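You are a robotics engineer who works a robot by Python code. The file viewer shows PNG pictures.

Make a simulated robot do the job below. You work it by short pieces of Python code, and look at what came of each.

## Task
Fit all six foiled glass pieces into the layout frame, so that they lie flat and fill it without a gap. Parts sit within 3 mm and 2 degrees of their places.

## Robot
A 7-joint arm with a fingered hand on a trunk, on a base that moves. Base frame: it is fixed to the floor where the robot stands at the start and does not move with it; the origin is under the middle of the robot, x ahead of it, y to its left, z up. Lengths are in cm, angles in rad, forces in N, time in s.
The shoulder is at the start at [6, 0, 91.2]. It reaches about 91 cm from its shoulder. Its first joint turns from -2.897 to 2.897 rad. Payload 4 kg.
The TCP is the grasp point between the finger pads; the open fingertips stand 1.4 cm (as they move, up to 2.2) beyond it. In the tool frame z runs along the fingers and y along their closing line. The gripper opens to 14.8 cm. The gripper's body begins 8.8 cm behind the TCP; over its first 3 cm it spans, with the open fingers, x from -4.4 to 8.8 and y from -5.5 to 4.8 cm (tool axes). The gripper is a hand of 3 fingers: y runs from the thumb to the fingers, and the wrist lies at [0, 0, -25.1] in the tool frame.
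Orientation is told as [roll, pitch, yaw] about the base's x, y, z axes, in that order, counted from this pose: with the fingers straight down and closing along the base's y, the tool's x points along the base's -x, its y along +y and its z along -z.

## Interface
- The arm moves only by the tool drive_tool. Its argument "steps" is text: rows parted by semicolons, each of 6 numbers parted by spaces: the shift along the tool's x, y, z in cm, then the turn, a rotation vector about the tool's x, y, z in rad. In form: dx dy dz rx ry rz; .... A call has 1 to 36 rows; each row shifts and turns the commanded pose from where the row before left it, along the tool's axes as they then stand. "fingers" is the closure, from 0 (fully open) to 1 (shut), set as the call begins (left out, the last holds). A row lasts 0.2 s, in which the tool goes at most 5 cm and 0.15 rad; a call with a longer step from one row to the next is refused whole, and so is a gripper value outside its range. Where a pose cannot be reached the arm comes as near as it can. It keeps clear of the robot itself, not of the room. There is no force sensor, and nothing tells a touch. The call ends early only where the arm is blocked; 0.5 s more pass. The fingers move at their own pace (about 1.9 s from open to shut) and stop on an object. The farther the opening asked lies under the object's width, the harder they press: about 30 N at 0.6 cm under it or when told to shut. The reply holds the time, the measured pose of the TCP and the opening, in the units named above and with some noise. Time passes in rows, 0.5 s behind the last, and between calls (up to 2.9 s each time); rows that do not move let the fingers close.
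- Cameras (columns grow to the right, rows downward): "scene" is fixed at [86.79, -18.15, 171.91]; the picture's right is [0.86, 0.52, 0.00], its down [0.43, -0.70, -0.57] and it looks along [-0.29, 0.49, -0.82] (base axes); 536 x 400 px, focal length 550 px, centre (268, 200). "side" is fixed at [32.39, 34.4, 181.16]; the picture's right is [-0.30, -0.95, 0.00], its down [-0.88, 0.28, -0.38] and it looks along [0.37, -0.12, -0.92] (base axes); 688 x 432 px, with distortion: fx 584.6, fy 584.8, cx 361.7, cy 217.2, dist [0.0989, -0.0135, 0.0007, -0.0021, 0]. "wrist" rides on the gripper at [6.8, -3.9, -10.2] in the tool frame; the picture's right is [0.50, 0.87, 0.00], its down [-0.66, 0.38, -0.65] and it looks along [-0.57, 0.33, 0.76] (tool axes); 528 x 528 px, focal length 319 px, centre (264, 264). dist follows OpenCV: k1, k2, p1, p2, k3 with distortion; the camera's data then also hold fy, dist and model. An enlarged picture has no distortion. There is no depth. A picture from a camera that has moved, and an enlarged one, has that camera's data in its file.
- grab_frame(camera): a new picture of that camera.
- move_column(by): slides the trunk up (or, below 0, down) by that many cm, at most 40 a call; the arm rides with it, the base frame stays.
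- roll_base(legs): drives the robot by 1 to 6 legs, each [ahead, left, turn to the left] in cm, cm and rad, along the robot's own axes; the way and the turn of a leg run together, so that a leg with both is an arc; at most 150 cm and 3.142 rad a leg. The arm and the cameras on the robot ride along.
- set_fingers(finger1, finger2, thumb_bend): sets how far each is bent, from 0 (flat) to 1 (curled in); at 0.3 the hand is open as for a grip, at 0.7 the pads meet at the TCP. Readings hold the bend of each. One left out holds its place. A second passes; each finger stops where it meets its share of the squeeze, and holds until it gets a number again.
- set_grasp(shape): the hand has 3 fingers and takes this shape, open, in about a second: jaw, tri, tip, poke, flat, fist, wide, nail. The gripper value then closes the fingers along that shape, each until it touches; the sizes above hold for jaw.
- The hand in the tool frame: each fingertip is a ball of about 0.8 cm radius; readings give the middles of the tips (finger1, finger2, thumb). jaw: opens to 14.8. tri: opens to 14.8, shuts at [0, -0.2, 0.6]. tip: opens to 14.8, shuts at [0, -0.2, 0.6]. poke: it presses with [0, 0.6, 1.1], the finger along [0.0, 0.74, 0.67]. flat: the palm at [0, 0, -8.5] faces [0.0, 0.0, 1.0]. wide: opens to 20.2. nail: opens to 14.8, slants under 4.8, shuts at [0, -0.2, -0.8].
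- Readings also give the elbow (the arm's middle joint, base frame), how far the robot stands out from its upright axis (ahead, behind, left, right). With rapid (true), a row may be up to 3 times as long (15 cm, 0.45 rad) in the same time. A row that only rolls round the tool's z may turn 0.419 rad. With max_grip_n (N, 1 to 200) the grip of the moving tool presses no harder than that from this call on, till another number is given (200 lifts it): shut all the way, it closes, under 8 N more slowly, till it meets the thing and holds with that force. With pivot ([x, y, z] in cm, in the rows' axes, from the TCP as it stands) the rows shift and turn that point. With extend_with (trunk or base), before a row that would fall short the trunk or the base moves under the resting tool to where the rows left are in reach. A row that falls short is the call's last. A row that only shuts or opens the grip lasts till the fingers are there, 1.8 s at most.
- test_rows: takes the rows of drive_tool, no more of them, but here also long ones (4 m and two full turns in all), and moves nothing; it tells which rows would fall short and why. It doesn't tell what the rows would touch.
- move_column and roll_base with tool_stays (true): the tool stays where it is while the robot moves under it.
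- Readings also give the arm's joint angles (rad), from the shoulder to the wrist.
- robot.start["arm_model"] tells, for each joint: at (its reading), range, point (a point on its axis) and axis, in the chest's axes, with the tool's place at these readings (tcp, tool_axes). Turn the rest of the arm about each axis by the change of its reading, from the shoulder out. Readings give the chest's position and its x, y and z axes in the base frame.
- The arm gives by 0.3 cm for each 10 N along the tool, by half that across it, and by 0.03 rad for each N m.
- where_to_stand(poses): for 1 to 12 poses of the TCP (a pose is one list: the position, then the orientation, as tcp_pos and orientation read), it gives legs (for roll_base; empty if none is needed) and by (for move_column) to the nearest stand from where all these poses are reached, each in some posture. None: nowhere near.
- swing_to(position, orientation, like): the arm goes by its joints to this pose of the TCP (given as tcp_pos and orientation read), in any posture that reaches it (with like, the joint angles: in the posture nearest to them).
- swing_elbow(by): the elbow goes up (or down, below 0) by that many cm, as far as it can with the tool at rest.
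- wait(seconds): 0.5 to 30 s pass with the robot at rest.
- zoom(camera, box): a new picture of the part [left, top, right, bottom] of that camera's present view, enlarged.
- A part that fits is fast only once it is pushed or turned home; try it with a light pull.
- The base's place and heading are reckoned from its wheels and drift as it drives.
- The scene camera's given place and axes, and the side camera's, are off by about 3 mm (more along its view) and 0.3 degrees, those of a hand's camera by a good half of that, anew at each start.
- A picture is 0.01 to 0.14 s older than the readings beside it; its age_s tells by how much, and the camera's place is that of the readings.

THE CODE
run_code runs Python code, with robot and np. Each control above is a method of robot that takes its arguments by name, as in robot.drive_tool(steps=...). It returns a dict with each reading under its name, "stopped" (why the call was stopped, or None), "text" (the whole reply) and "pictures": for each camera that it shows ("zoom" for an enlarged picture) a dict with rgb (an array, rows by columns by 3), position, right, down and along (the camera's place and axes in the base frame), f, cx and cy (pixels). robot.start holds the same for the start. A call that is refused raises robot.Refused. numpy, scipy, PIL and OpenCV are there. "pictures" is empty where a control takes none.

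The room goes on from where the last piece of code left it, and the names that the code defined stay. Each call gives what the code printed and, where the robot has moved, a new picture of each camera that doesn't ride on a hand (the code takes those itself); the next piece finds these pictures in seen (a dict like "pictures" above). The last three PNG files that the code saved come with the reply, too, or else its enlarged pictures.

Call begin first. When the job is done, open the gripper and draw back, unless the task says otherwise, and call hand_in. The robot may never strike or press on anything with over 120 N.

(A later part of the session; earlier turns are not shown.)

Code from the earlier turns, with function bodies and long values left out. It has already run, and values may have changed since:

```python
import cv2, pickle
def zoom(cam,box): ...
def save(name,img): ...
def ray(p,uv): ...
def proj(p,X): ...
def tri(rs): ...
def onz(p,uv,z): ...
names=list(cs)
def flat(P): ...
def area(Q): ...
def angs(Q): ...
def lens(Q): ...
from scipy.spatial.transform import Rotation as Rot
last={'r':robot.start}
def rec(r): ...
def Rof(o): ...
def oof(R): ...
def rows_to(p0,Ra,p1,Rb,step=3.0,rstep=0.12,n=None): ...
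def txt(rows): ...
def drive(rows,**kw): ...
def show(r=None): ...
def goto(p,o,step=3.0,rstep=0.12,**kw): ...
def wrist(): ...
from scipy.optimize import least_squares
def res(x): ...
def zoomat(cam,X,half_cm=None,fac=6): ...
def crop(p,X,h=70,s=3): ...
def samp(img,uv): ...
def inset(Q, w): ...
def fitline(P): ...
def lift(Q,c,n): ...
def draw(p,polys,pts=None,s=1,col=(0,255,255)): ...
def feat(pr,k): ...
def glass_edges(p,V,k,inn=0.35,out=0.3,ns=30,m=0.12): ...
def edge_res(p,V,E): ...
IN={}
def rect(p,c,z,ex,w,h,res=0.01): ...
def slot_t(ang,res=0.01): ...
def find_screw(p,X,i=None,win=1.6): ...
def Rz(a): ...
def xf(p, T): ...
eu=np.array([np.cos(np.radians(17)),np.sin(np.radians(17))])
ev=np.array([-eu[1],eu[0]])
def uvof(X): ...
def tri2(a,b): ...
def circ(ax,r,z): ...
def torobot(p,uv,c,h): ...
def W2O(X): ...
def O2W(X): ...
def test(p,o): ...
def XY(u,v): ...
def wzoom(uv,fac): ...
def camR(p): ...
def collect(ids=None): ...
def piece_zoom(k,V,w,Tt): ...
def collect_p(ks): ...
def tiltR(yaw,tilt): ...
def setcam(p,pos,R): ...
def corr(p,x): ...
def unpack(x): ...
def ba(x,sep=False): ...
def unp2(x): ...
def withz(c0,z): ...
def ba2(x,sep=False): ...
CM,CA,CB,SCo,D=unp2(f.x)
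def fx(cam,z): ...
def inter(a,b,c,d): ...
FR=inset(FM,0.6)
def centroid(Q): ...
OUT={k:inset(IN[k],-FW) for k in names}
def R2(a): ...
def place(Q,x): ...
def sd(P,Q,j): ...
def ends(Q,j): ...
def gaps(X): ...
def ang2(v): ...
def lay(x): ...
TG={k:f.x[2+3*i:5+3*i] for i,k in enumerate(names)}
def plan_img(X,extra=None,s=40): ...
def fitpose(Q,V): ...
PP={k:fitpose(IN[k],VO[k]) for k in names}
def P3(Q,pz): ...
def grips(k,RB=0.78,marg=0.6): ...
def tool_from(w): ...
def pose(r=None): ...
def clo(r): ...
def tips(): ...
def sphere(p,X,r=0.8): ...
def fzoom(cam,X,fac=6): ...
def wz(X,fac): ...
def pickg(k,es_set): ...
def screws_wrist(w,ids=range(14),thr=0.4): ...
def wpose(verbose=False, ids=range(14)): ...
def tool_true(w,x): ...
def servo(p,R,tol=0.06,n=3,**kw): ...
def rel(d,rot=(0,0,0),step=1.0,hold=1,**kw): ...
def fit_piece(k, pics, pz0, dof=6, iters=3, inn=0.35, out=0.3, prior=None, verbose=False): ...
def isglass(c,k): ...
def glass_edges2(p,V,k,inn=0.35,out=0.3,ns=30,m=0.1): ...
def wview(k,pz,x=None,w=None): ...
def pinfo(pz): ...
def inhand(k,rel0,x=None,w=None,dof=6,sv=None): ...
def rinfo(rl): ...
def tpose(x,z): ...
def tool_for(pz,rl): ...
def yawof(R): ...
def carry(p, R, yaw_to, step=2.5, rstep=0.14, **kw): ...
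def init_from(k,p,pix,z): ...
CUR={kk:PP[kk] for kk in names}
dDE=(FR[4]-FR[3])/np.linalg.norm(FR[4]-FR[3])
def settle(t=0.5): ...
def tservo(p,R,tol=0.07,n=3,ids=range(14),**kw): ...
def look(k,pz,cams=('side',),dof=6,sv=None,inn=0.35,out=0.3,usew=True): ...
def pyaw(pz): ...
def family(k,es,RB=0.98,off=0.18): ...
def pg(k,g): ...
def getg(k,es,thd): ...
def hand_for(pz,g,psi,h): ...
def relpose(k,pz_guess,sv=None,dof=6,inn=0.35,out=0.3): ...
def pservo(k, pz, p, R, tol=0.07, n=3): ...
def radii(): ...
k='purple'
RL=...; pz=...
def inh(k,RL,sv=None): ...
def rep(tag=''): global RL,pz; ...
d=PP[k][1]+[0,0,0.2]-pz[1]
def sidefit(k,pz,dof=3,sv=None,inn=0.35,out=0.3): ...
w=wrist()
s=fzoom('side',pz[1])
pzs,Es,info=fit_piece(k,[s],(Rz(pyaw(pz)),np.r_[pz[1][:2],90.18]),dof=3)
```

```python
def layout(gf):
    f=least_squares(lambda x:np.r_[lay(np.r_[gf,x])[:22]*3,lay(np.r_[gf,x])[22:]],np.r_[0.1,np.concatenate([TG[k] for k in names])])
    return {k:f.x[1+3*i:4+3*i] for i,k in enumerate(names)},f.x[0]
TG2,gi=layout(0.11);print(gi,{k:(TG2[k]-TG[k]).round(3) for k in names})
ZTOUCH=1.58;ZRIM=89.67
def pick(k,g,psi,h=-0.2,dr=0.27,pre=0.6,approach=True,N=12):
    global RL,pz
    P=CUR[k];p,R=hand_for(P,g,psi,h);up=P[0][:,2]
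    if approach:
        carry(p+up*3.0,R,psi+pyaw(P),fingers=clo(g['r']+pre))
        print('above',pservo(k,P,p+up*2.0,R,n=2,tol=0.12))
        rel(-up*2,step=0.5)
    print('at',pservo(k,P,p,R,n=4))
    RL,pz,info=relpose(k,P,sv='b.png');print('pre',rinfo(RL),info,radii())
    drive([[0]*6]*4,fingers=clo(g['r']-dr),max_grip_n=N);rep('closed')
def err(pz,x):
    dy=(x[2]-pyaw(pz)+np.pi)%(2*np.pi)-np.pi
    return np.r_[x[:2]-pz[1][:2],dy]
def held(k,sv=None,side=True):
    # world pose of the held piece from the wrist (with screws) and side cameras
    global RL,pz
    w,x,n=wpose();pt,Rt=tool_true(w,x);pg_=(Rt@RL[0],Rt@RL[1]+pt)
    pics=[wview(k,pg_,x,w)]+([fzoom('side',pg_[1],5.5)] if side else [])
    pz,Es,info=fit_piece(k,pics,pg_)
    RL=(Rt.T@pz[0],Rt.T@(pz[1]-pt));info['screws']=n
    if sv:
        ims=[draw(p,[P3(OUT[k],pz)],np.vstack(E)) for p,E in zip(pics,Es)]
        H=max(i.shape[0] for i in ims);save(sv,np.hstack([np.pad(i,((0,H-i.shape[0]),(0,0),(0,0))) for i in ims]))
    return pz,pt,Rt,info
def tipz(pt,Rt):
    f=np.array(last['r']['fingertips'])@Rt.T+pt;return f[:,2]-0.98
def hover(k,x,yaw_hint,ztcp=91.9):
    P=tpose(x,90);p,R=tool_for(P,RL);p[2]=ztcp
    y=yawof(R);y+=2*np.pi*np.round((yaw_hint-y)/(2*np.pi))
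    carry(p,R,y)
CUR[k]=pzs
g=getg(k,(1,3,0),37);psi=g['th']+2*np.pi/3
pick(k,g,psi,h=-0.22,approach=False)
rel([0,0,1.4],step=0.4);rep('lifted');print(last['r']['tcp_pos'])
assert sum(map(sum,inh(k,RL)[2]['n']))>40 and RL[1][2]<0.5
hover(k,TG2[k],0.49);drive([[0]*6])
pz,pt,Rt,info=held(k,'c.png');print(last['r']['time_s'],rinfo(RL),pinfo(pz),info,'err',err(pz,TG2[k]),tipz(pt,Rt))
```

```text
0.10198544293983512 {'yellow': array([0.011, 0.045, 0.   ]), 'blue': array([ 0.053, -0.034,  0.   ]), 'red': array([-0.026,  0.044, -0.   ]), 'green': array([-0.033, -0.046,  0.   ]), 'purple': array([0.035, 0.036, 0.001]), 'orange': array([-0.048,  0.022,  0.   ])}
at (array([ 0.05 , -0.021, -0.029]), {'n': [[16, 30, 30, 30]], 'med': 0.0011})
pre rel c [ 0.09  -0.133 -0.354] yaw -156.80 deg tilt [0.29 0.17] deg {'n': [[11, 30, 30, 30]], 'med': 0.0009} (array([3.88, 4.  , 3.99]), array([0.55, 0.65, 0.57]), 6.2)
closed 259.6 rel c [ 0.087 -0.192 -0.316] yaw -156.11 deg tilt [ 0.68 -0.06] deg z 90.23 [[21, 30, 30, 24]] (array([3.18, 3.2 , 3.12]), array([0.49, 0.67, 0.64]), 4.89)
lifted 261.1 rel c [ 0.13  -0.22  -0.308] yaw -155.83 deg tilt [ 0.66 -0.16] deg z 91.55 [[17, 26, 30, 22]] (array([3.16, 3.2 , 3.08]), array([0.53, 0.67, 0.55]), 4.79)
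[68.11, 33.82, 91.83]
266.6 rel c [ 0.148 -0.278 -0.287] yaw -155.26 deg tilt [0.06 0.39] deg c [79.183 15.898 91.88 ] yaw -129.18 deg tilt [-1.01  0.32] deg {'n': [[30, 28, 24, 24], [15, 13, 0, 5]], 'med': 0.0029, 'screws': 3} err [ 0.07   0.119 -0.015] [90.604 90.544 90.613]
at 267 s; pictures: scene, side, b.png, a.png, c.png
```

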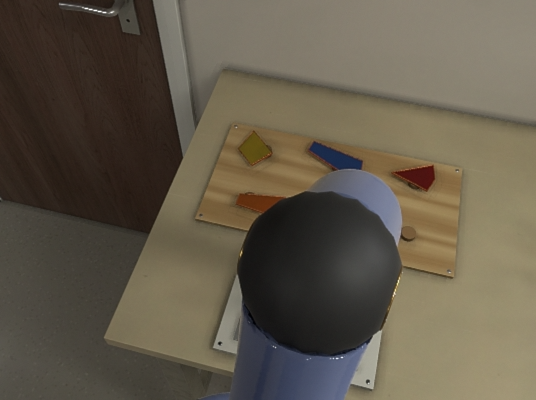

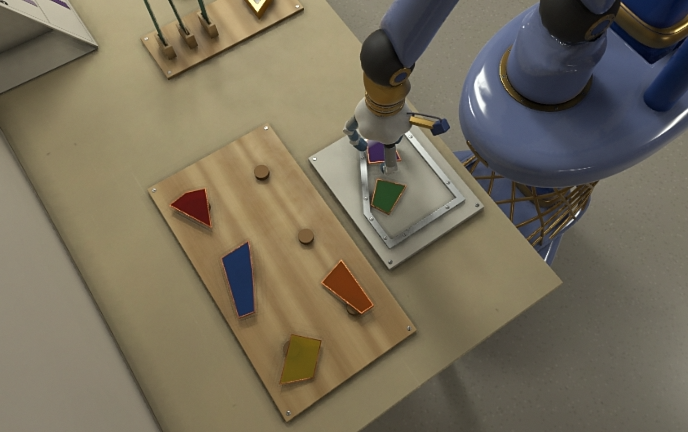

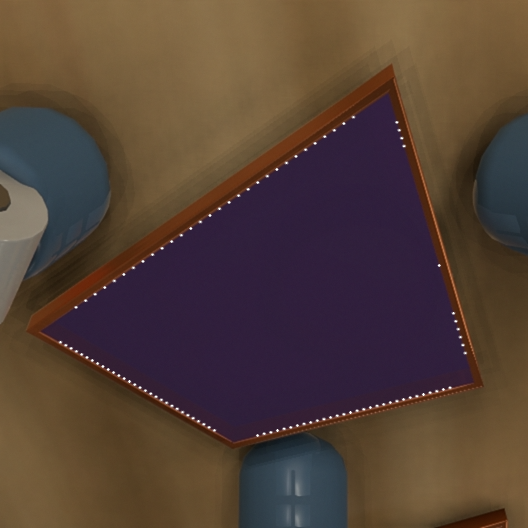

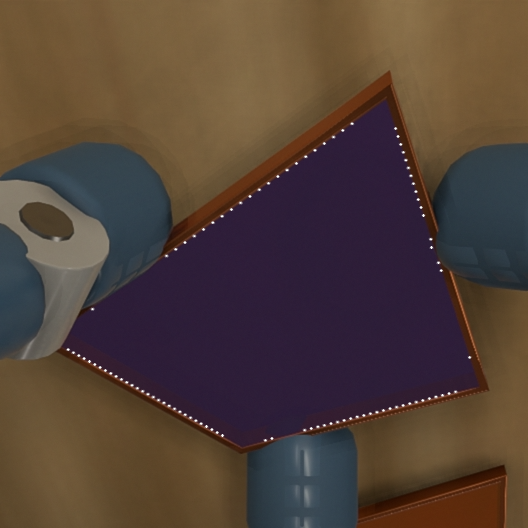

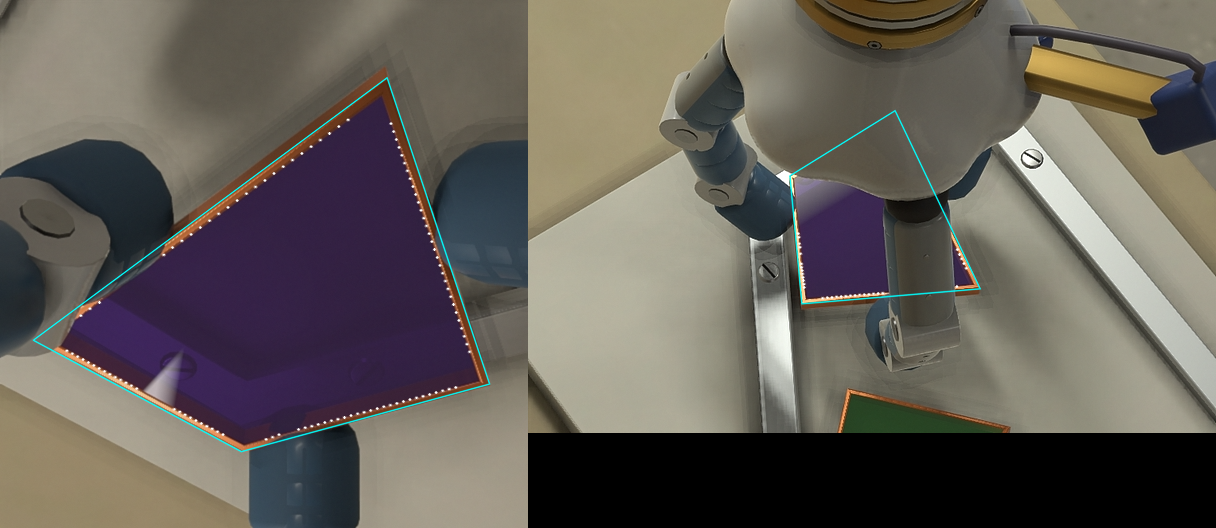

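```python
def align(k,x,zclear,tol=0.045,atol=0.007,nmax=7,level=False):
    for i in range(nmax+1):
        pz,pt,Rt,info=held(k,'c.png');e=err(pz,x);dz=zclear-tipz(pt,Rt).min() if np.isscalar(zclear) else (np.array(zclear)-tipz(pt,Rt)).max()
        print(' ',last['r']['time_s'],'err',e[:2],np.degrees(e[2]).round(2),'dz',dz.round(2),'z',pz[1][2].round(2),'tilt',np.degrees(pz[0][:2,2]).round(1),'relz',RL[1][2].round(2),info['screws'],sum(map(sum,info['n'])),info['med'])
        if sum(map(sum,info['n']))<30: raise RuntimeError('piece not seen')
        if (np.linalg.norm(e[:2])<tol and abs(e[2])<atol and abs(dz)<0.1) or i==nmax: break
        Rn=Rz(e[2])
        if level and np.linalg.norm(pz[0][:2,2])>0.015:
            Rn=Rn@Rot.from_rotvec(np.cross(pz[0][:,2],[0,0,1])).as_matrix()
        pn=np.r_[x[:2],pz[1][2]+dz]+Rn@(pt-pz[1])
        drive(rows_to(pt,Rt,pn,Rn@Rt,0.3,0.05)+[[0]*6])
    return np.linalg.norm(e[:2])<tol and abs(e[2])<atol
ok=align(k,TG2[k],ZRIM+0.07);print(ok)
before=pz
```

```text
266.6 err [0.064 0.109] -0.82 dz -0.8 z 91.88 tilt [-1.1  0.3] relz 0.29 3 137 0.003
  267.7 err [-0.004 -0.014] 0.17 dz 0.04 z 91.03 tilt [-1.1  0.3] relz 0.29 2 136 0.003
True
at 268 s; pictures: scene, side, c.png
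```

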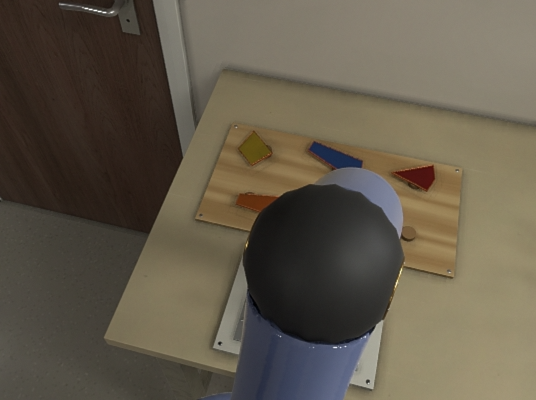

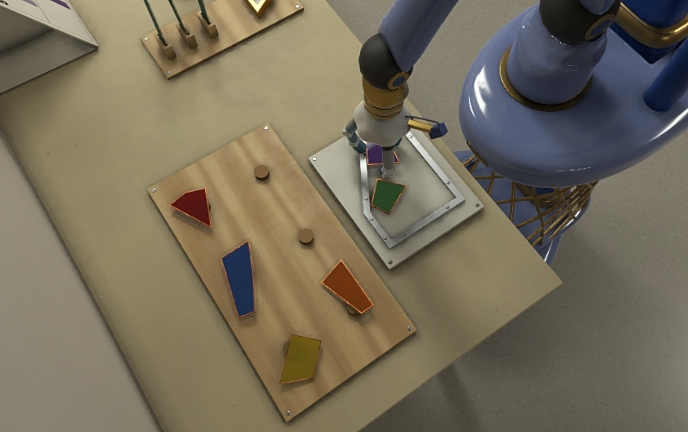

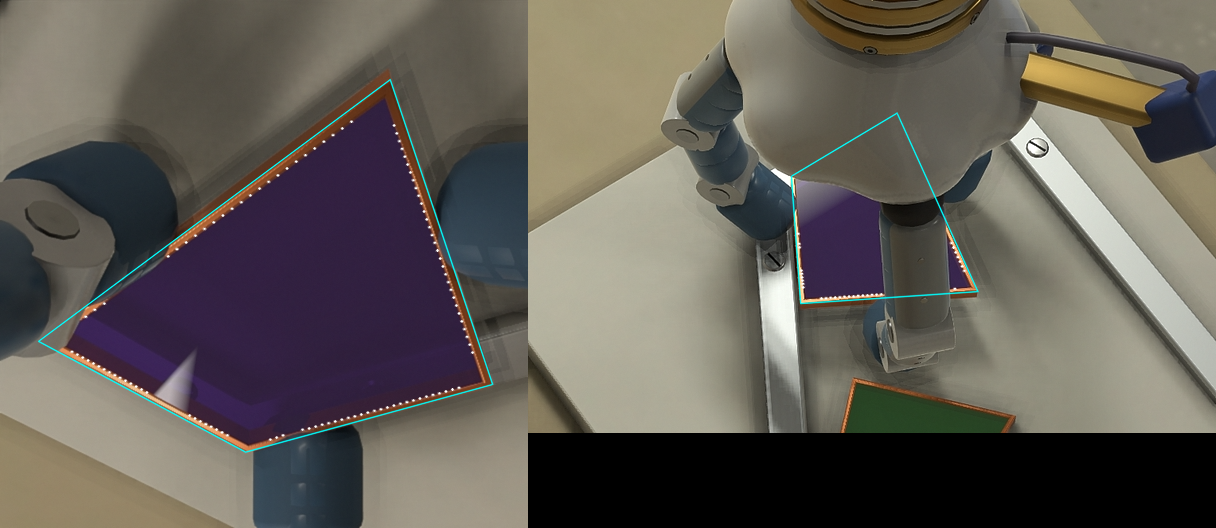

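```python
def release(k,g,x,dr=0.6):
    drive([[0]*6]*3,fingers=clo(g['r']+dr))
    rel([0,0,2.0],step=0.7)
    pz,info=look(k,tpose(x,89.6),sv='a.png',inn=0.5,out=0.45);CUR[k]=pz
    e=err(pz,TG[k]);print(k,pinfo(pz),info,'\n off nominal',-e[:2],np.degrees(-e[2]).round(2),'off aim',-err(pz,x)[:2],np.degrees(-err(pz,x)[2]).round(2),'corner z',P3(OUT[k],pz)[:,2].round(2))
    return pz
def x3(pz): return np.r_[pz[1][:2],pyaw(pz)]
def report(ks):
    for g_ in sum(gaps({k:x3(CUR[k]) for k in ks}),[]): print('  ',g_)
pz=release(k,g,TG2[k]);report([k])
```

```text
purple c [79.226 15.49  89.533] yaw -46.11 deg tilt [ 0.11 -2.18] deg {'n': [[0, 5, 0, 10], [0, 6, 0, 27]], 'med': 0.001} 
 off nominal [ 0.008 -0.491] 83.96 off aim [-0.027 -0.527] 83.9 corner z [89.62 89.42 89.46 89.61]
   (('purple', 'F3'), array([5.514, 1.001]))
   (('purple', 'F4'), array([ 4.01 , -0.072]))
at 270 s; pictures: scene, side, a.png
```

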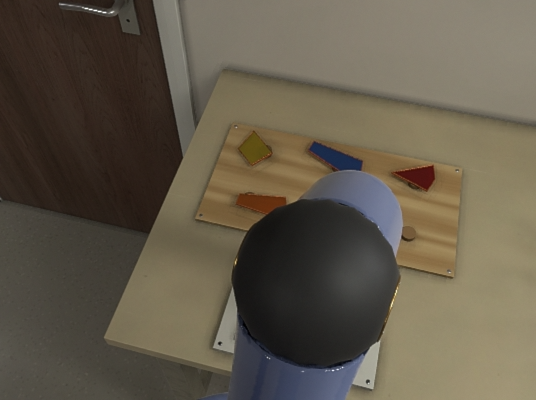

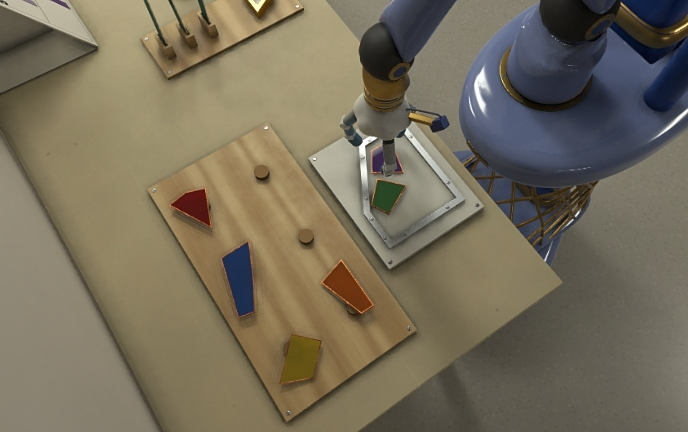

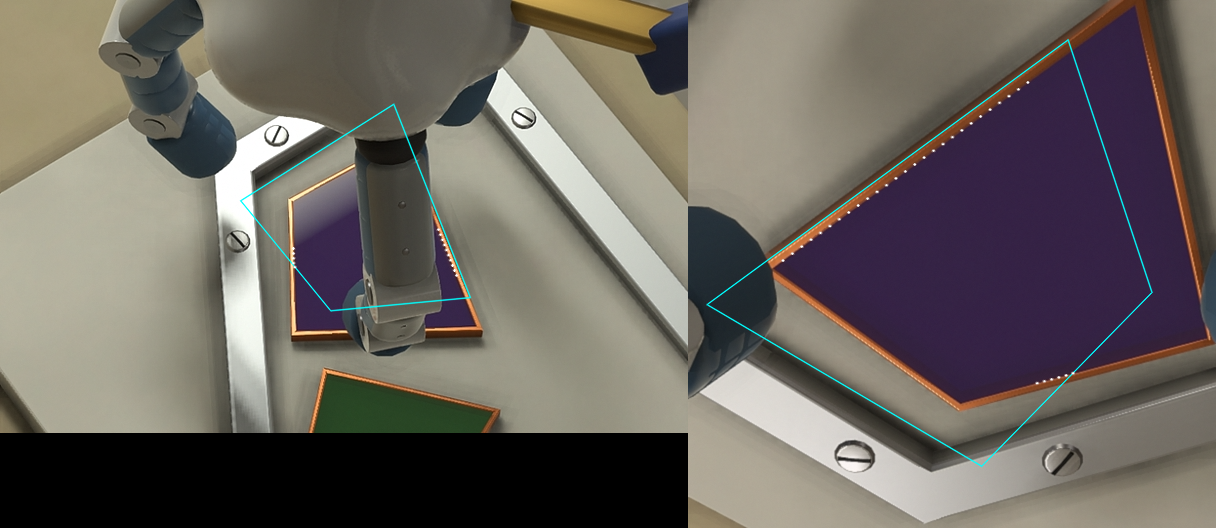

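```python
from scipy.signal import fftconvolve
def coarse(k,p,c,yaw0,z=89.6,dyaw=40,win=18,res=0.05):
    im=rect(p,c,z,(1,0),win,win,res).astype(float);m=isglass(im,k).astype(np.float32)
    best=None;n=int(7.5/res)
    for a in yaw0+np.radians(np.arange(-dyaw,dyaw+0.1,1.5)):
        Tm=np.zeros((2*n+1,2*n+1),np.float32)
        def poly(Q,v):
            q=Q@R2(a).T/res;cv2.fillPoly(Tm,[np.round(np.c_[n+q[:,0],n-q[:,1]]).astype(np.int32)],v)
        poly(inset(IN[k],-0.5),-2.0);poly(IN[k],1.0)
        # reward glass inside, punish glass in a band outside
        cc=fftconvolve(m,Tm[::-1,::-1],mode='same');j=np.unravel_index(cc.argmax(),cc.shape)
        if best is None or cc[j]>best[0]: best=(cc[j],a,j)
    s,a,j=best
    return (Rz(a),np.array([c[0]-win/2+j[1]*res,c[1]+win/2-j[0]*res,z])),s*res*res/abs(area(IN[k]))
def find(k,x,z=89.6,dof=6,sv='a.png',dyaw=40,usew=True,src='best'):
    c=np.array([x[0],x[1],z]);cands=[coarse(k,fzoom('side',c,4),c,x[2],z,dyaw)]
    if usew:
        w=corr(wrist(),CM);cands.append(coarse(k,w,c,x[2],z,dyaw))
    pz,s=max(cands,key=lambda t:t[1])
    pz,info=look(k,pz,dof=dof,sv=sv,inn=0.45,out=0.4,usew=usew);info['cover']=[round(float(t[1]),2) for t in cands]
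    CUR[k]=pz;return pz,info
def state(k,info=None):
    pz=CUR[k];e=err(pz,TG[k])
    print(k,pinfo(pz),'| off nominal',-e[:2],'(%.2f)'%np.linalg.norm(e[:2]),np.degrees(-e[2]).round(2),'deg | z',P3(OUT[k],pz)[:,2].round(2),info or '')
pz,info=find(k,TG2[k]);state(k,info)
print('moved',pz[1]-before[1],'fingers',(tips()-pose()[0])[:,:2],radii())
```

```text
purple c [78.084 15.487 89.589] yaw -133.18 deg tilt [-0.7   0.35] deg | off nominal [-1.134 -0.495] (1.24) -3.11 deg | z [89.56 89.55 89.61 89.64] {'n': [[14, 15, 0, 17], [29, 30, 30, 30]], 'med': 0.0023, 'cover': [0.33, 0.94]}
moved [-1.173 -0.544 -1.444] fingers [[-4.06   0.274]
 [ 2.309  3.318]
 [ 1.693 -3.582]] (array([4.08, 4.04, 3.96]), array([0.65, 0.62, 0.54]), 6.45)
at 270 s; pictures: a.png
```

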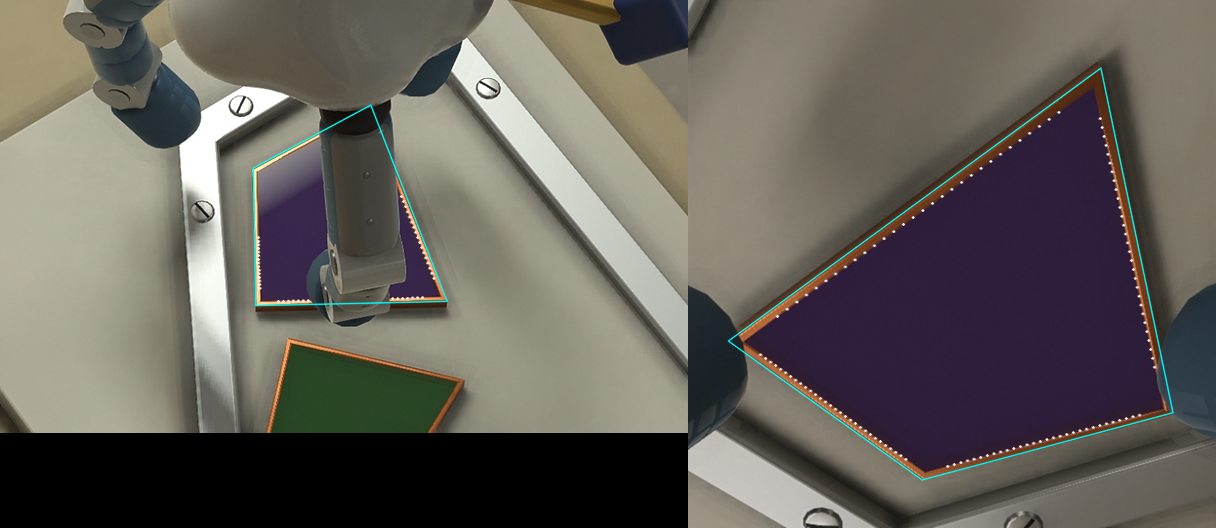

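```python
rel([0,0,3],step=1.5)
carry(np.array([80,17.5,97.]),Rof([0,0,-1.57]),-1.57)
rec(robot.set_grasp(shape='wide'));show()
ft=np.array(last['r']['fingertips'])
def tilted(psi,az,t):
    # lower the side at azimuth az by angle t
    return Rot.from_rotvec(np.array([-np.sin(az),np.cos(az),0])*t).as_matrix()@Rof([0,0,psi])
Rt=tilted(-1.57,np.pi,0.12);print(ft@Rt.T)
gz=CUR['green']
p=gz[1]+[0,0,1.0+1.0]-Rt@ft[2];print(p)
goto(p+[0,0,2],Rt,step=1.5);goto(p,Rt,step=0.7);print(tservo(p,Rt,n=2)[0],tips())
z=fzoom('side',tips()[2]);save('b.png',draw(z,[sphere(z,tips()[2])]));save('a.png',wrist()['rgb'])
```

```text
{'time_s': 276.4, 'tcp_pos': [79.98, 17.59, 96.93], 'orientation': [0.003, 0.004, -1.568], 'width': 17.82, 'bend': [0.06, 0.05, 0.25], 'fingertips': [[9.37, 5.38, -1.12], [-9.49, 5.43, -1.11], [0.08, -10.62, -1.07]], 'joint angles': [-0.077, 0.175, -0.288, 2.243, 0.07, 0.73, 1.606], 'robot x, y, heading': [85.22, -21.65, 1.866], 'trunk travel left (down, up)': [-54.6, 4.4]}
[[  5.2     9.374   1.755]
 [  5.266  -9.486   1.753]
 [-10.672   0.072  -0.209]]
[82.124 17.458 91.777]
[82.1   17.478 91.752] [[87.445 27.112 93.571]
 [87.436  7.952 93.477]
 [71.221 17.583 91.668]]
at 280 s; pictures: scene, side, b.png, a.png
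```

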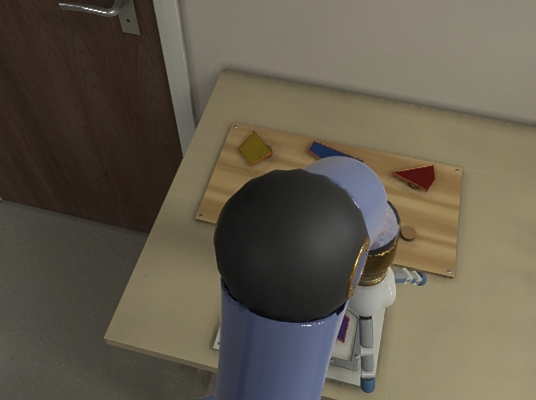

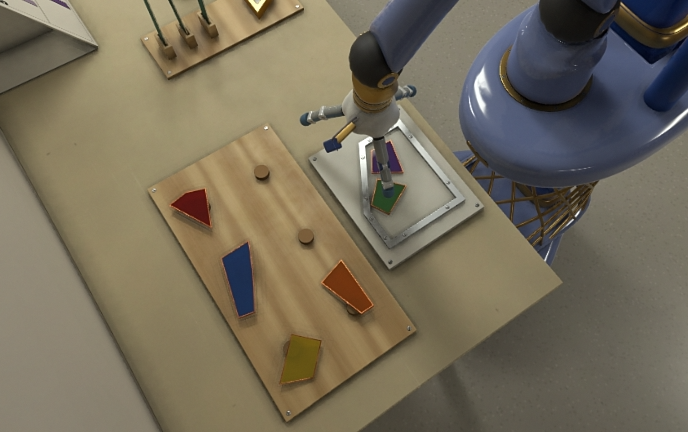

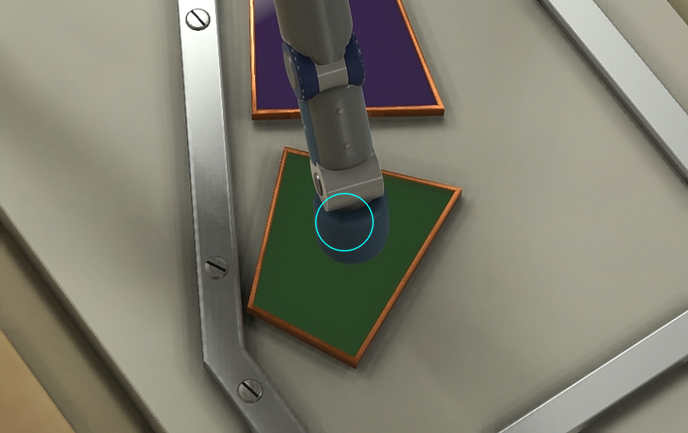

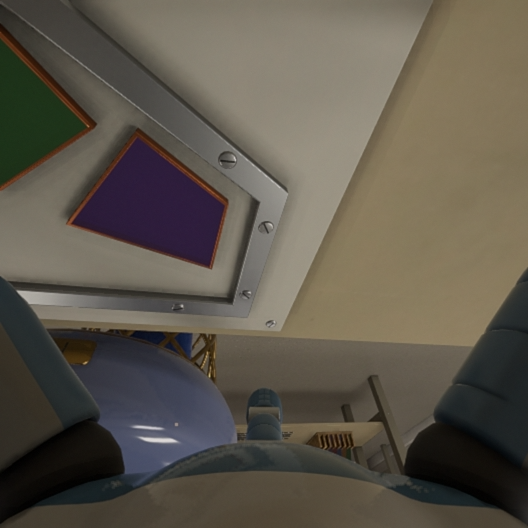

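```python
def truetip(i):
    w,x,n=wpose();pt,Rr=tool_true(w,x);return Rr@np.array(last['r']['fingertips'][i])+pt,pt,n
rel([0,0,-0.9],step=0.3);print(truetip(2))
for j in range(4):
    rel([0,0,-0.15]);print(j,truetip(2),last['r']['fingertips'][2])
rel([0,-1.5,0],step=0.25);print(truetip(2),last['r']['fingertips'][2])
pz,info=find('green',x3(CUR['green']),dof=3,usew=False);state('green',info)
```

```text
(array([71.213, 17.639, 91.017]), array([82.147, 17.559, 91.005]), 5)
0 (array([71.207, 17.626, 90.763]), array([82.141, 17.552, 90.772]), 5) [0.08, -10.86, -1.27]
1 (array([71.26 , 17.545, 90.667]), array([82.194, 17.473, 90.653]), 5) [0.08, -10.86, -1.27]
2 (array([71.249, 17.551, 90.52 ]), array([82.183, 17.475, 90.52 ]), 5) [0.08, -10.86, -1.27]
3 (array([71.324, 17.617, 90.386]), array([82.258, 17.538, 90.373]), 5) [0.08, -10.86, -1.27]
(array([71.266, 16.116, 90.406]), array([82.189, 16.111, 90.292]), 5) [0.01, -10.84, -1.35]
green c [71.447 17.495 89.6  ] yaw 88.68 deg tilt [0. 0.] deg | off nominal [1.72 8.09] (8.27) -63.92 deg | z [89.6 89.6 89.6 89.6] {'n': [[29, 14, 21, 30]], 'med': 0.0067, 'cover': [0.72]}
at 284 s; pictures: scene, side, a.png
```

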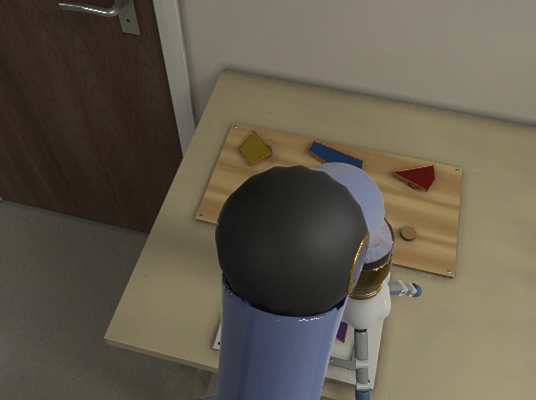

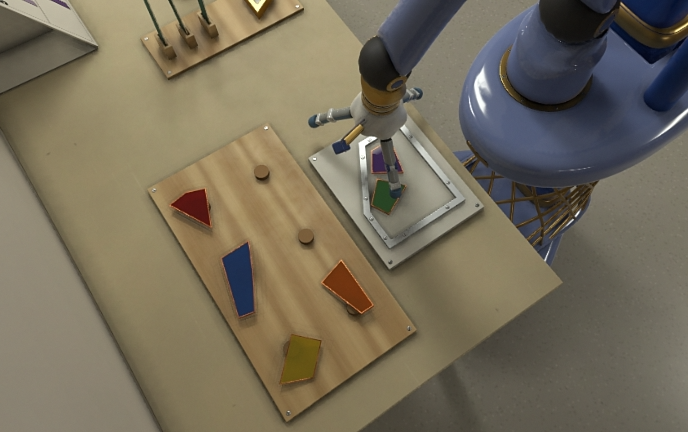

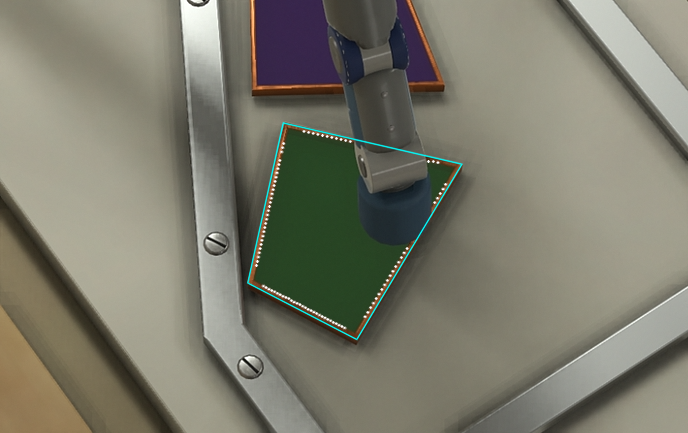

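```python
rel([0,0,0.4],step=0.3,hold=0);rel([0,1.5,0],step=0.5,hold=0);rel([0,0,-0.4],step=0.2);print(truetip(2),last['r']['fingertips'][2])
for j in range(3):
    rel([0,0,-0.15]);print(j,truetip(2),last['r']['fingertips'][2])
rel([0,-1.3,0],step=0.25);print(truetip(2),last['r']['fingertips'][2])
pz,info=find('green',x3(CUR['green']),dof=3,usew=False);state('green',info)
```

```text
(array([71.318, 17.557, 90.477]), array([82.265, 17.528, 90.335]), 5) [0.02, -10.86, -1.39]
0 (array([71.272, 17.578, 90.361]), array([82.219, 17.575, 90.202]), 5) [0.02, -10.86, -1.39]
1 (array([71.278, 17.574, 90.274]), array([82.225, 17.566, 90.072]), 5) [0.02, -10.86, -1.39]
2 (array([71.273, 17.58 , 90.252]), array([82.218, 17.572, 89.994]), 5) [0.02, -10.86, -1.39]
(array([71.243, 16.313, 90.253]), array([82.188, 16.256, 89.974]), 5) [0.02, -10.86, -1.39]
green c [71.397 16.3   89.6  ] yaw 88.37 deg tilt [0. 0.] deg | off nominal [1.671 6.895] (7.09) -64.23 deg | z [89.6 89.6 89.6 89.6] {'n': [[30, 13, 30, 30]], 'med': 0.0109, 'cover': [0.64]}
at 291 s; pictures: scene, side, a.png
```

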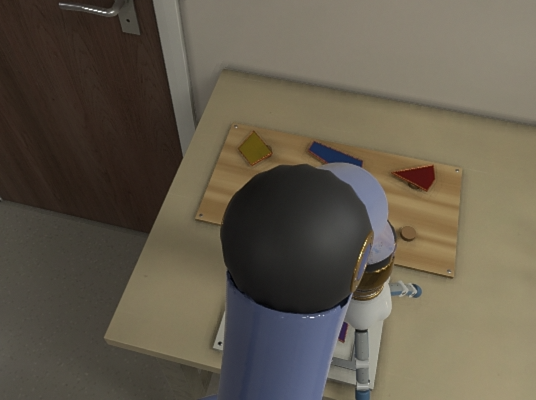

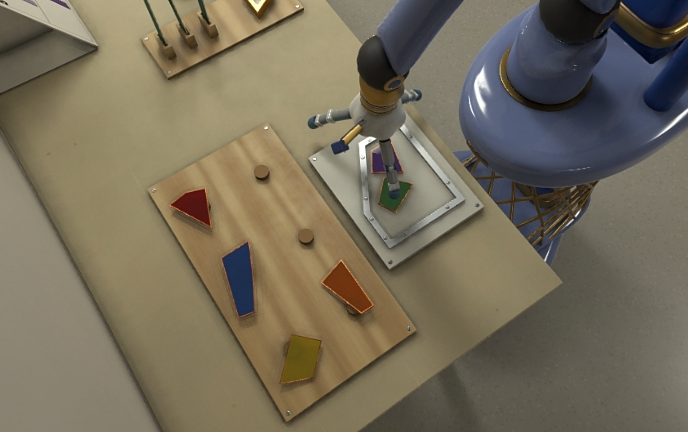

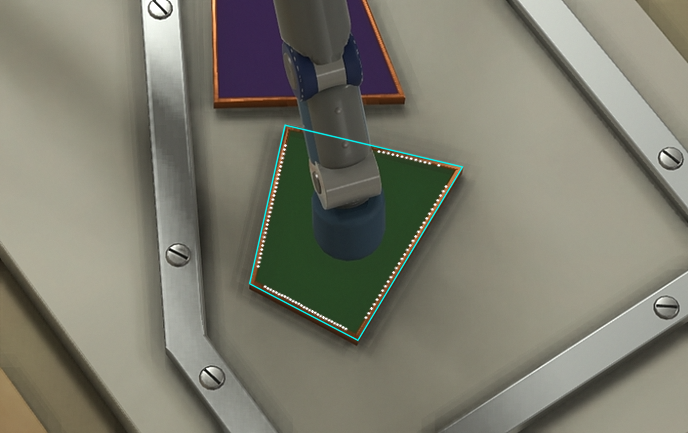

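```python
def about(c,ang,d=(0,0,0),step=0.3,rstep=0.04,hold=1):
    # turn the tool about the vertical through c while shifting c by d
    p0,Ra=pose();c=np.array(c,float);d=np.array(d,float)
    n=int(np.ceil(max(np.linalg.norm(d)/step,abs(ang)/rstep,1)));rows=[];pp,Rp=p0,Ra
    for i in range(1,n+1):
        t=i/n;Rn=Rz(ang*t)@Ra;pn=c+d*t+Rz(ang*t)@(p0-c)
        rows.append([*(Rp.T@(pn-pp)),*Rot.from_matrix(Rp.T@Rn).as_rotvec()]);pp,Rp=pn,Rn
    return drive(rows+[[0]*6]*hold)
rel([-1.2,-3.0,0],step=0.4)
x=x3(CUR['green'])+[-1.2,-3,0]
pz,info=find('green',x,dof=3,usew=False);state('green',info)
tp=truetip(2);print(tp)
about(tp[0],0.35);print(truetip(2))
pz,info=find('green',x3(pz),dof=3,usew=False);state('green',info)
```

```text
green c [70.125 13.4   89.6  ] yaw 88.59 deg tilt [0. 0.] deg | off nominal [0.399 3.996] (4.02) -64.01 deg | z [89.6 89.6 89.6 89.6] {'n': [[30, 13, 30, 30]], 'med': 0.008, 'cover': [0.64]}
(array([70.022, 13.377, 90.245]), array([80.967, 13.322, 89.998]), 5)
(array([69.937, 13.282, 90.229]), array([80.243, 16.966, 89.949]), 5)
green c [70.084 13.341 89.6  ] yaw 88.87 deg tilt [0. 0.] deg | off nominal [0.357 3.936] (3.95) -63.73 deg | z [89.6 89.6 89.6 89.6] {'n': [[30, 7, 30, 30]], 'med': 0.0066, 'cover': [0.62]}
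at 295 s; pictures: scene, side, a.png
```

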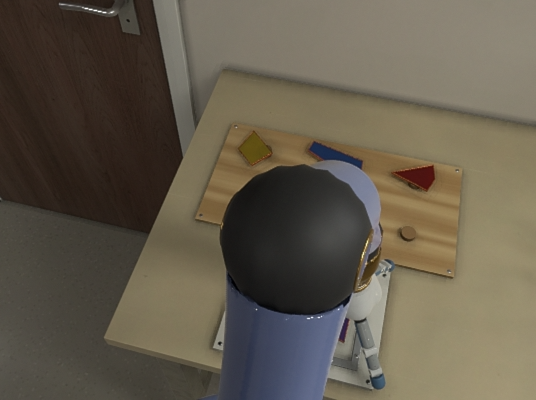

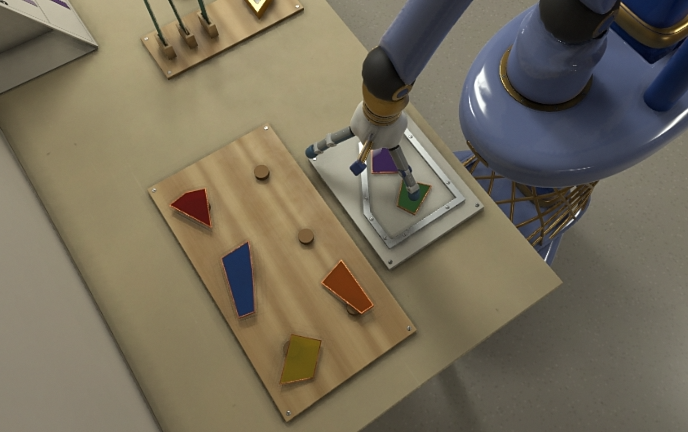

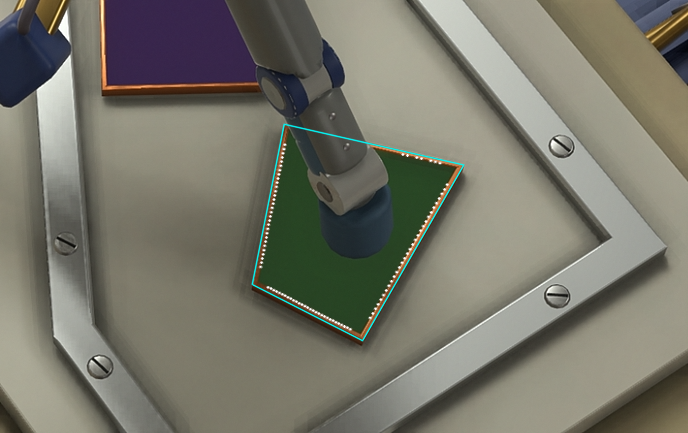

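```python
TH=np.array([0.03,-10.86,-1.33]);ZPAD=0.85
def padR(az,t=0.12): return tilted(az+np.pi/2,az,t)
def pad_over(P,az=np.pi,ztop=89.58,psi=None):
    Rt=padR(az);tip=np.r_[P[:2],ztop+ZPAD+0.6];p=tip-Rt@TH
    psi=(az+np.pi/2+2.6)%(2*np.pi)-2.6 if psi is None else psi
    carry(p+[0,0,0.6],Rt,psi,step=2.0);drive([[0]*6])
    tservo(p,Rt,n=2,tol=0.12)
def pad_down(ztop=89.58,press=0.33):
    w,x,n=wpose();pt,Rr=tool_true(w,x);z=(Rr@TH+pt)[2]
    rel([0,0,ztop+ZPAD-press-z],step=0.2)
    w,x,n=wpose();pt,Rr=tool_true(w,x);print('  pad at',(Rr@TH+pt).round(2),n)
def pad_up(h=1.2):
    rel([0,0,0.45],step=0.12,hold=0);rel([0,0,h-0.45],step=0.5)
def see(k,guess=None,dof=3,sv='a.png',usew=False,z=89.58):
    x=x3(CUR[k]) if guess is None else guess
    pz,info=look(k,tpose(x,z),dof=dof,sv=sv,inn=0.45,out=0.4,usew=usew)
    if sum(map(sum,info['n']))<45 or info['med']>0.02 or sum(n>3 for n in np.sum(info['n'],0))<3:
        pz,info=find(k,x,z,dof=dof,sv=sv,usew=usew,dyaw=20)
    CUR[k]=pz;state(k,info);return pz
def drag(k,d,step=0.2,**kw):
    rel([d[0],d[1],0],step=step);return see(k,x3(CUR[k])+[d[0],d[1],0],**kw)
drag('green',eu*0.9+ev*0.5,step=0.3)
pad_up()
k='purple';see(k)
pad_over(CUR[k][1]);pad_down();see(k)
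d=TG2[k][:2]-CUR[k][1][:2];drag(k,d);report([k])
```

```text
green c [70.771 13.941 89.58 ] yaw 90.58 deg tilt [0. 0.] deg | off nominal [1.045 4.536] (4.66) -62.02 deg | z [89.58 89.58 89.58 89.58] {'n': [[30, 4, 30, 30]], 'med': 0.0059}
purple c [78.082 15.522 89.58 ] yaw -132.95 deg tilt [0. 0.] deg | off nominal [-1.135 -0.459] (1.22) -2.88 deg | z [89.58 89.58 89.58 89.58] {'n': [[25, 12, 0, 0]], 'med': 0.0027, 'cover': [0.58]}
  pad at [77.93 15.45 90.22] 4
purple c [78.076 15.524 89.58 ] yaw -132.84 deg tilt [0. 0.] deg | off nominal [-1.142 -0.457] (1.23) -2.77 deg | z [89.58 89.58 89.58 89.58] {'n': [[30, 30, 12, 30]], 'med': 0.0103}
purple c [79.282 15.934 89.58 ] yaw -132.84 deg tilt [0. 0.] deg | off nominal [ 0.064 -0.048] (0.08) -2.77 deg | z [89.58 89.58 89.58 89.58] {'n': [[30, 30, 11, 30]], 'med': 0.0104}
   (('purple', 'F3'), array([0.058, 0.284]))
   (('purple', 'F4'), array([0.044, 0.252]))
at 304 s; pictures: scene, side, a.png
```

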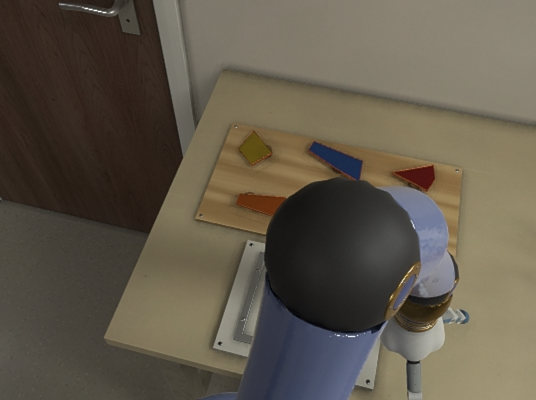

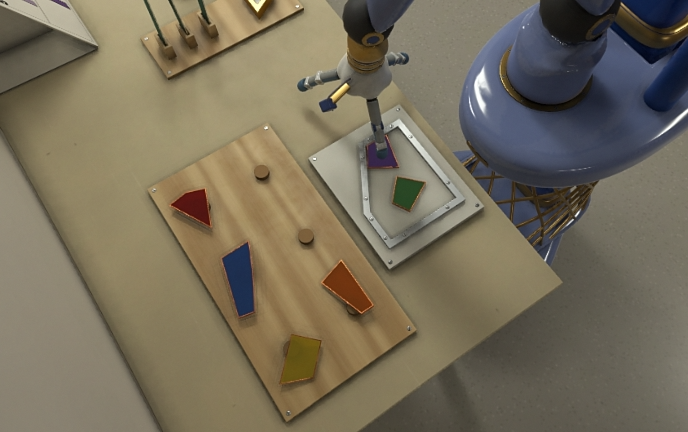

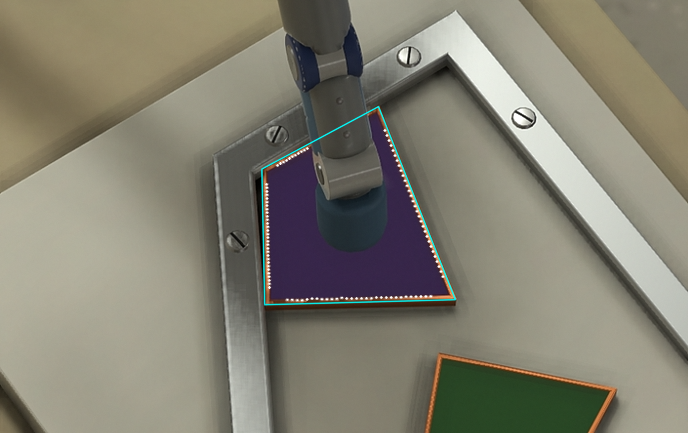

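```python
def nout(e):
    d=FR[(e+1)%5]-FR[e];d=d/np.linalg.norm(d);return np.array([-d[1],d[0]])
bis=nout(3)+nout(4);bis/=np.linalg.norm(bis)
for j in range(2):
    rel([*(bis*0.22),0],step=0.11);see(k);report([k])
```

```text
purple c [79.28  15.932 89.58 ] yaw -132.80 deg tilt [0. 0.] deg | off nominal [ 0.062 -0.049] (0.08) -2.72 deg | z [89.58 89.58 89.58 89.58] {'n': [[30, 30, 10, 30]], 'med': 0.0097}
   (('purple', 'F3'), array([0.062, 0.284]))
   (('purple', 'F4'), array([0.047, 0.252]))
purple c [79.279 15.936 89.58 ] yaw -132.78 deg tilt [0. 0.] deg | off nominal [ 0.061 -0.045] (0.08) -2.71 deg | z [89.58 89.58 89.58 89.58] {'n': [[30, 30, 10, 30]], 'med': 0.009}
   (('purple', 'F3'), array([0.059, 0.28 ]))
   (('purple', 'F4'), array([0.046, 0.251]))
at 306 s; pictures: scene, side, a.png
```

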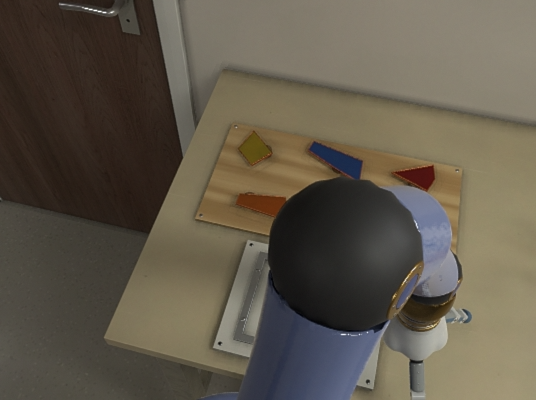

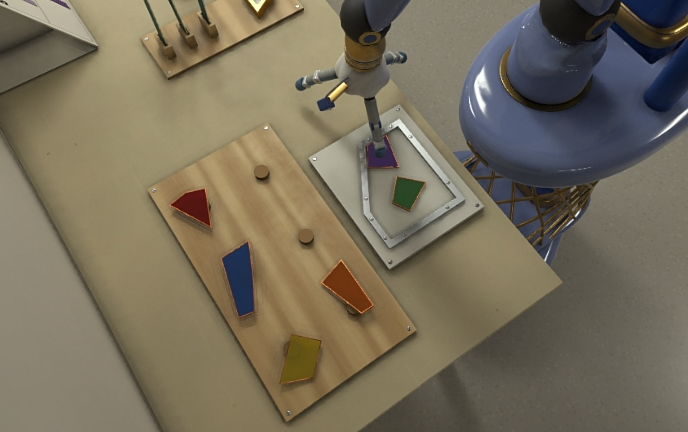

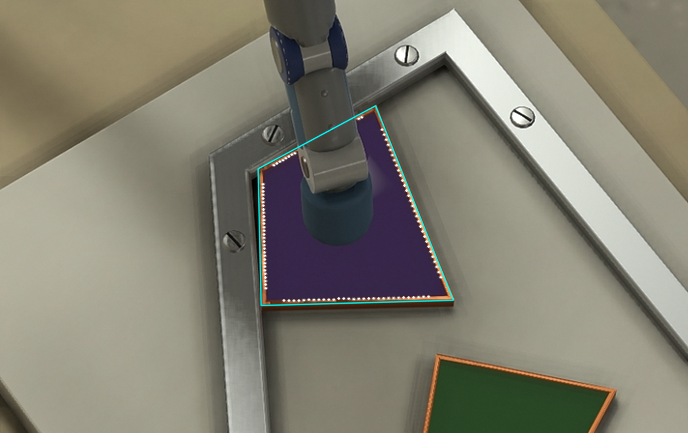

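```python
drag(k,-dDE*0.7);report([k])
pad_up(0.9);see(k)
V=P3(OUT[k],CUR[k]);c=CUR[k][1]
P=V[3]+(c-V[3])*0.42;print(P,np.linalg.norm(P-V[1]))
pad_over(P);pad_down(press=0.28)
rv=(P-V[1])[:2];t=np.array([-rv[1],rv[0]])
for j in range(3):
    rel([*(t*np.radians(1.6)),0],step=0.1);see(k);report([k])
```

```text
purple c [78.752 16.159 89.58 ] yaw -131.33 deg tilt [0. 0.] deg | off nominal [-0.466  0.178] (0.50) -1.26 deg | z [89.58 89.58 89.58 89.58] {'n': [[30, 30, 10, 30]], 'med': 0.009}
   (('purple', 'F3'), array([0.035, 0.141]))
   (('purple', 'F4'), array([0.515, 0.616]))
purple c [78.71  16.167 89.58 ] yaw -131.35 deg tilt [0. 0.] deg | off nominal [-0.508  0.186] (0.54) -1.28 deg | z [89.58 89.58 89.58 89.58] {'n': [[30, 30, 10, 30]], 'med': 0.0088}
[80.75 14.97 89.58] 5.852290095147228
  pad at [80.77 15.04 90.3 ] 2
purple c [78.606 16.244 89.58 ] yaw -130.40 deg tilt [0. 0.] deg | off nominal [-0.612  0.262] (0.67) -0.33 deg | z [89.58 89.58 89.58 89.58] {'n': [[30, 30, 17, 24]], 'med': 0.005}
   (('purple', 'F3'), array([0.031, 0.064]))
   (('purple', 'F4'), array([0.65 , 0.684]))
purple c [78.657 16.253 89.58 ] yaw -129.87 deg tilt [0. 0.] deg | off nominal [-0.561  0.271] (0.62) 0.2 deg | z [89.58 89.58 89.58 89.58] {'n': [[30, 30, 15, 25]], 'med': 0.005}
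   (('purple', 'F3'), array([0.035, 0.025]))
   (('purple', 'F4'), array([0.609, 0.605]))
purple c [78.661 16.251 89.58 ] yaw -129.82 deg tilt [0. 0.] deg | off nominal [-0.557  0.27 ] (0.62) 0.25 deg | z [89.58 89.58 89.58 89.58] {'n': [[30, 30, 16, 25]], 'med': 0.0069}
   (('purple', 'F3'), array([0.037, 0.024]))
   (('purple', 'F4'), array([0.606, 0.598]))
at 315 s; pictures: scene, side, a.png
```

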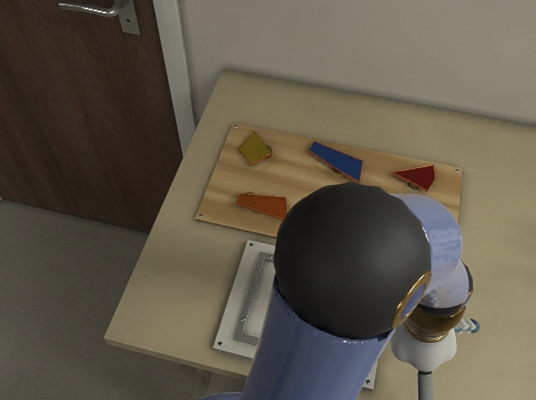

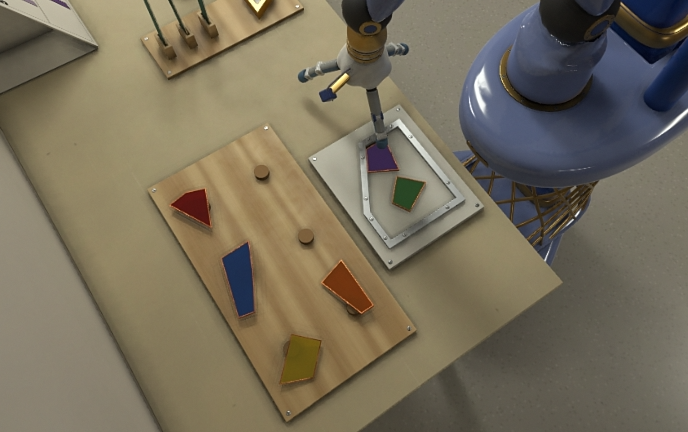

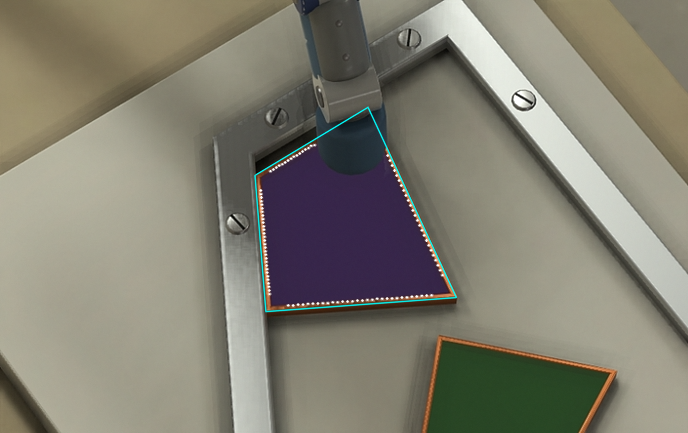

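```python
TG3,gi=layout(0.06);print(gi)
def shift_to(k,x,tol=0.04,n=4,over=True,P=None,press=0.3,gain=1.0):
    if over:
        pad_over(CUR[k][1] if P is None else P);pad_down(press=press);see(k)
    for j in range(n):
        e=err(CUR[k],x)[:2]
        if np.linalg.norm(e)<tol: break
        drag(k,e*gain,step=0.15 if np.linalg.norm(e)<1 else 0.3)
pad_up(0.9)
shift_to(k,TG3[k],n=3);pad_up();see(k);report([k])
```

```text
0.16598313359858874
  pad at [78.72 16.35 90.3 ] 3
purple c [78.642 16.257 89.58 ] yaw -129.95 deg tilt [0. 0.] deg | off nominal [-0.575  0.276] (0.64) 0.12 deg | z [89.58 89.58 89.58 89.58] {'n': [[30, 30, 11, 30]], 'med': 0.0085}
purple c [79.237 16.093 89.58 ] yaw -130.00 deg tilt [0. 0.] deg | off nominal [0.019 0.111] (0.11) 0.07 deg | z [89.58 89.58 89.58 89.58] {'n': [[30, 30, 11, 30]], 'med': 0.0084}
purple c [79.198 16.059 89.58 ] yaw -130.07 deg tilt [0. 0.] deg | off nominal [-0.02   0.077] (0.08) 0.0 deg | z [89.58 89.58 89.58 89.58] {'n': [[30, 30, 11, 30]], 'med': 0.0086}
purple c [79.296 16.066 89.58 ] yaw -130.05 deg tilt [0. 0.] deg | off nominal [0.078 0.085] (0.12) 0.02 deg | z [89.58 89.58 89.58 89.58] {'n': [[30, 30, 10, 30]], 'med': 0.0083}
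purple c [79.297 16.065 89.58 ] yaw -130.11 deg tilt [0. 0.] deg | off nominal [0.08  0.084] (0.12) -0.04 deg | z [89.58 89.58 89.58 89.58] {'n': [[30, 30, 12, 30]], 'med': 0.009}
   (('purple', 'F3'), array([0.051, 0.061]))
   (('purple', 'F4'), array([0.044, 0.057]))
at 324 s; pictures: scene, side, a.png
```

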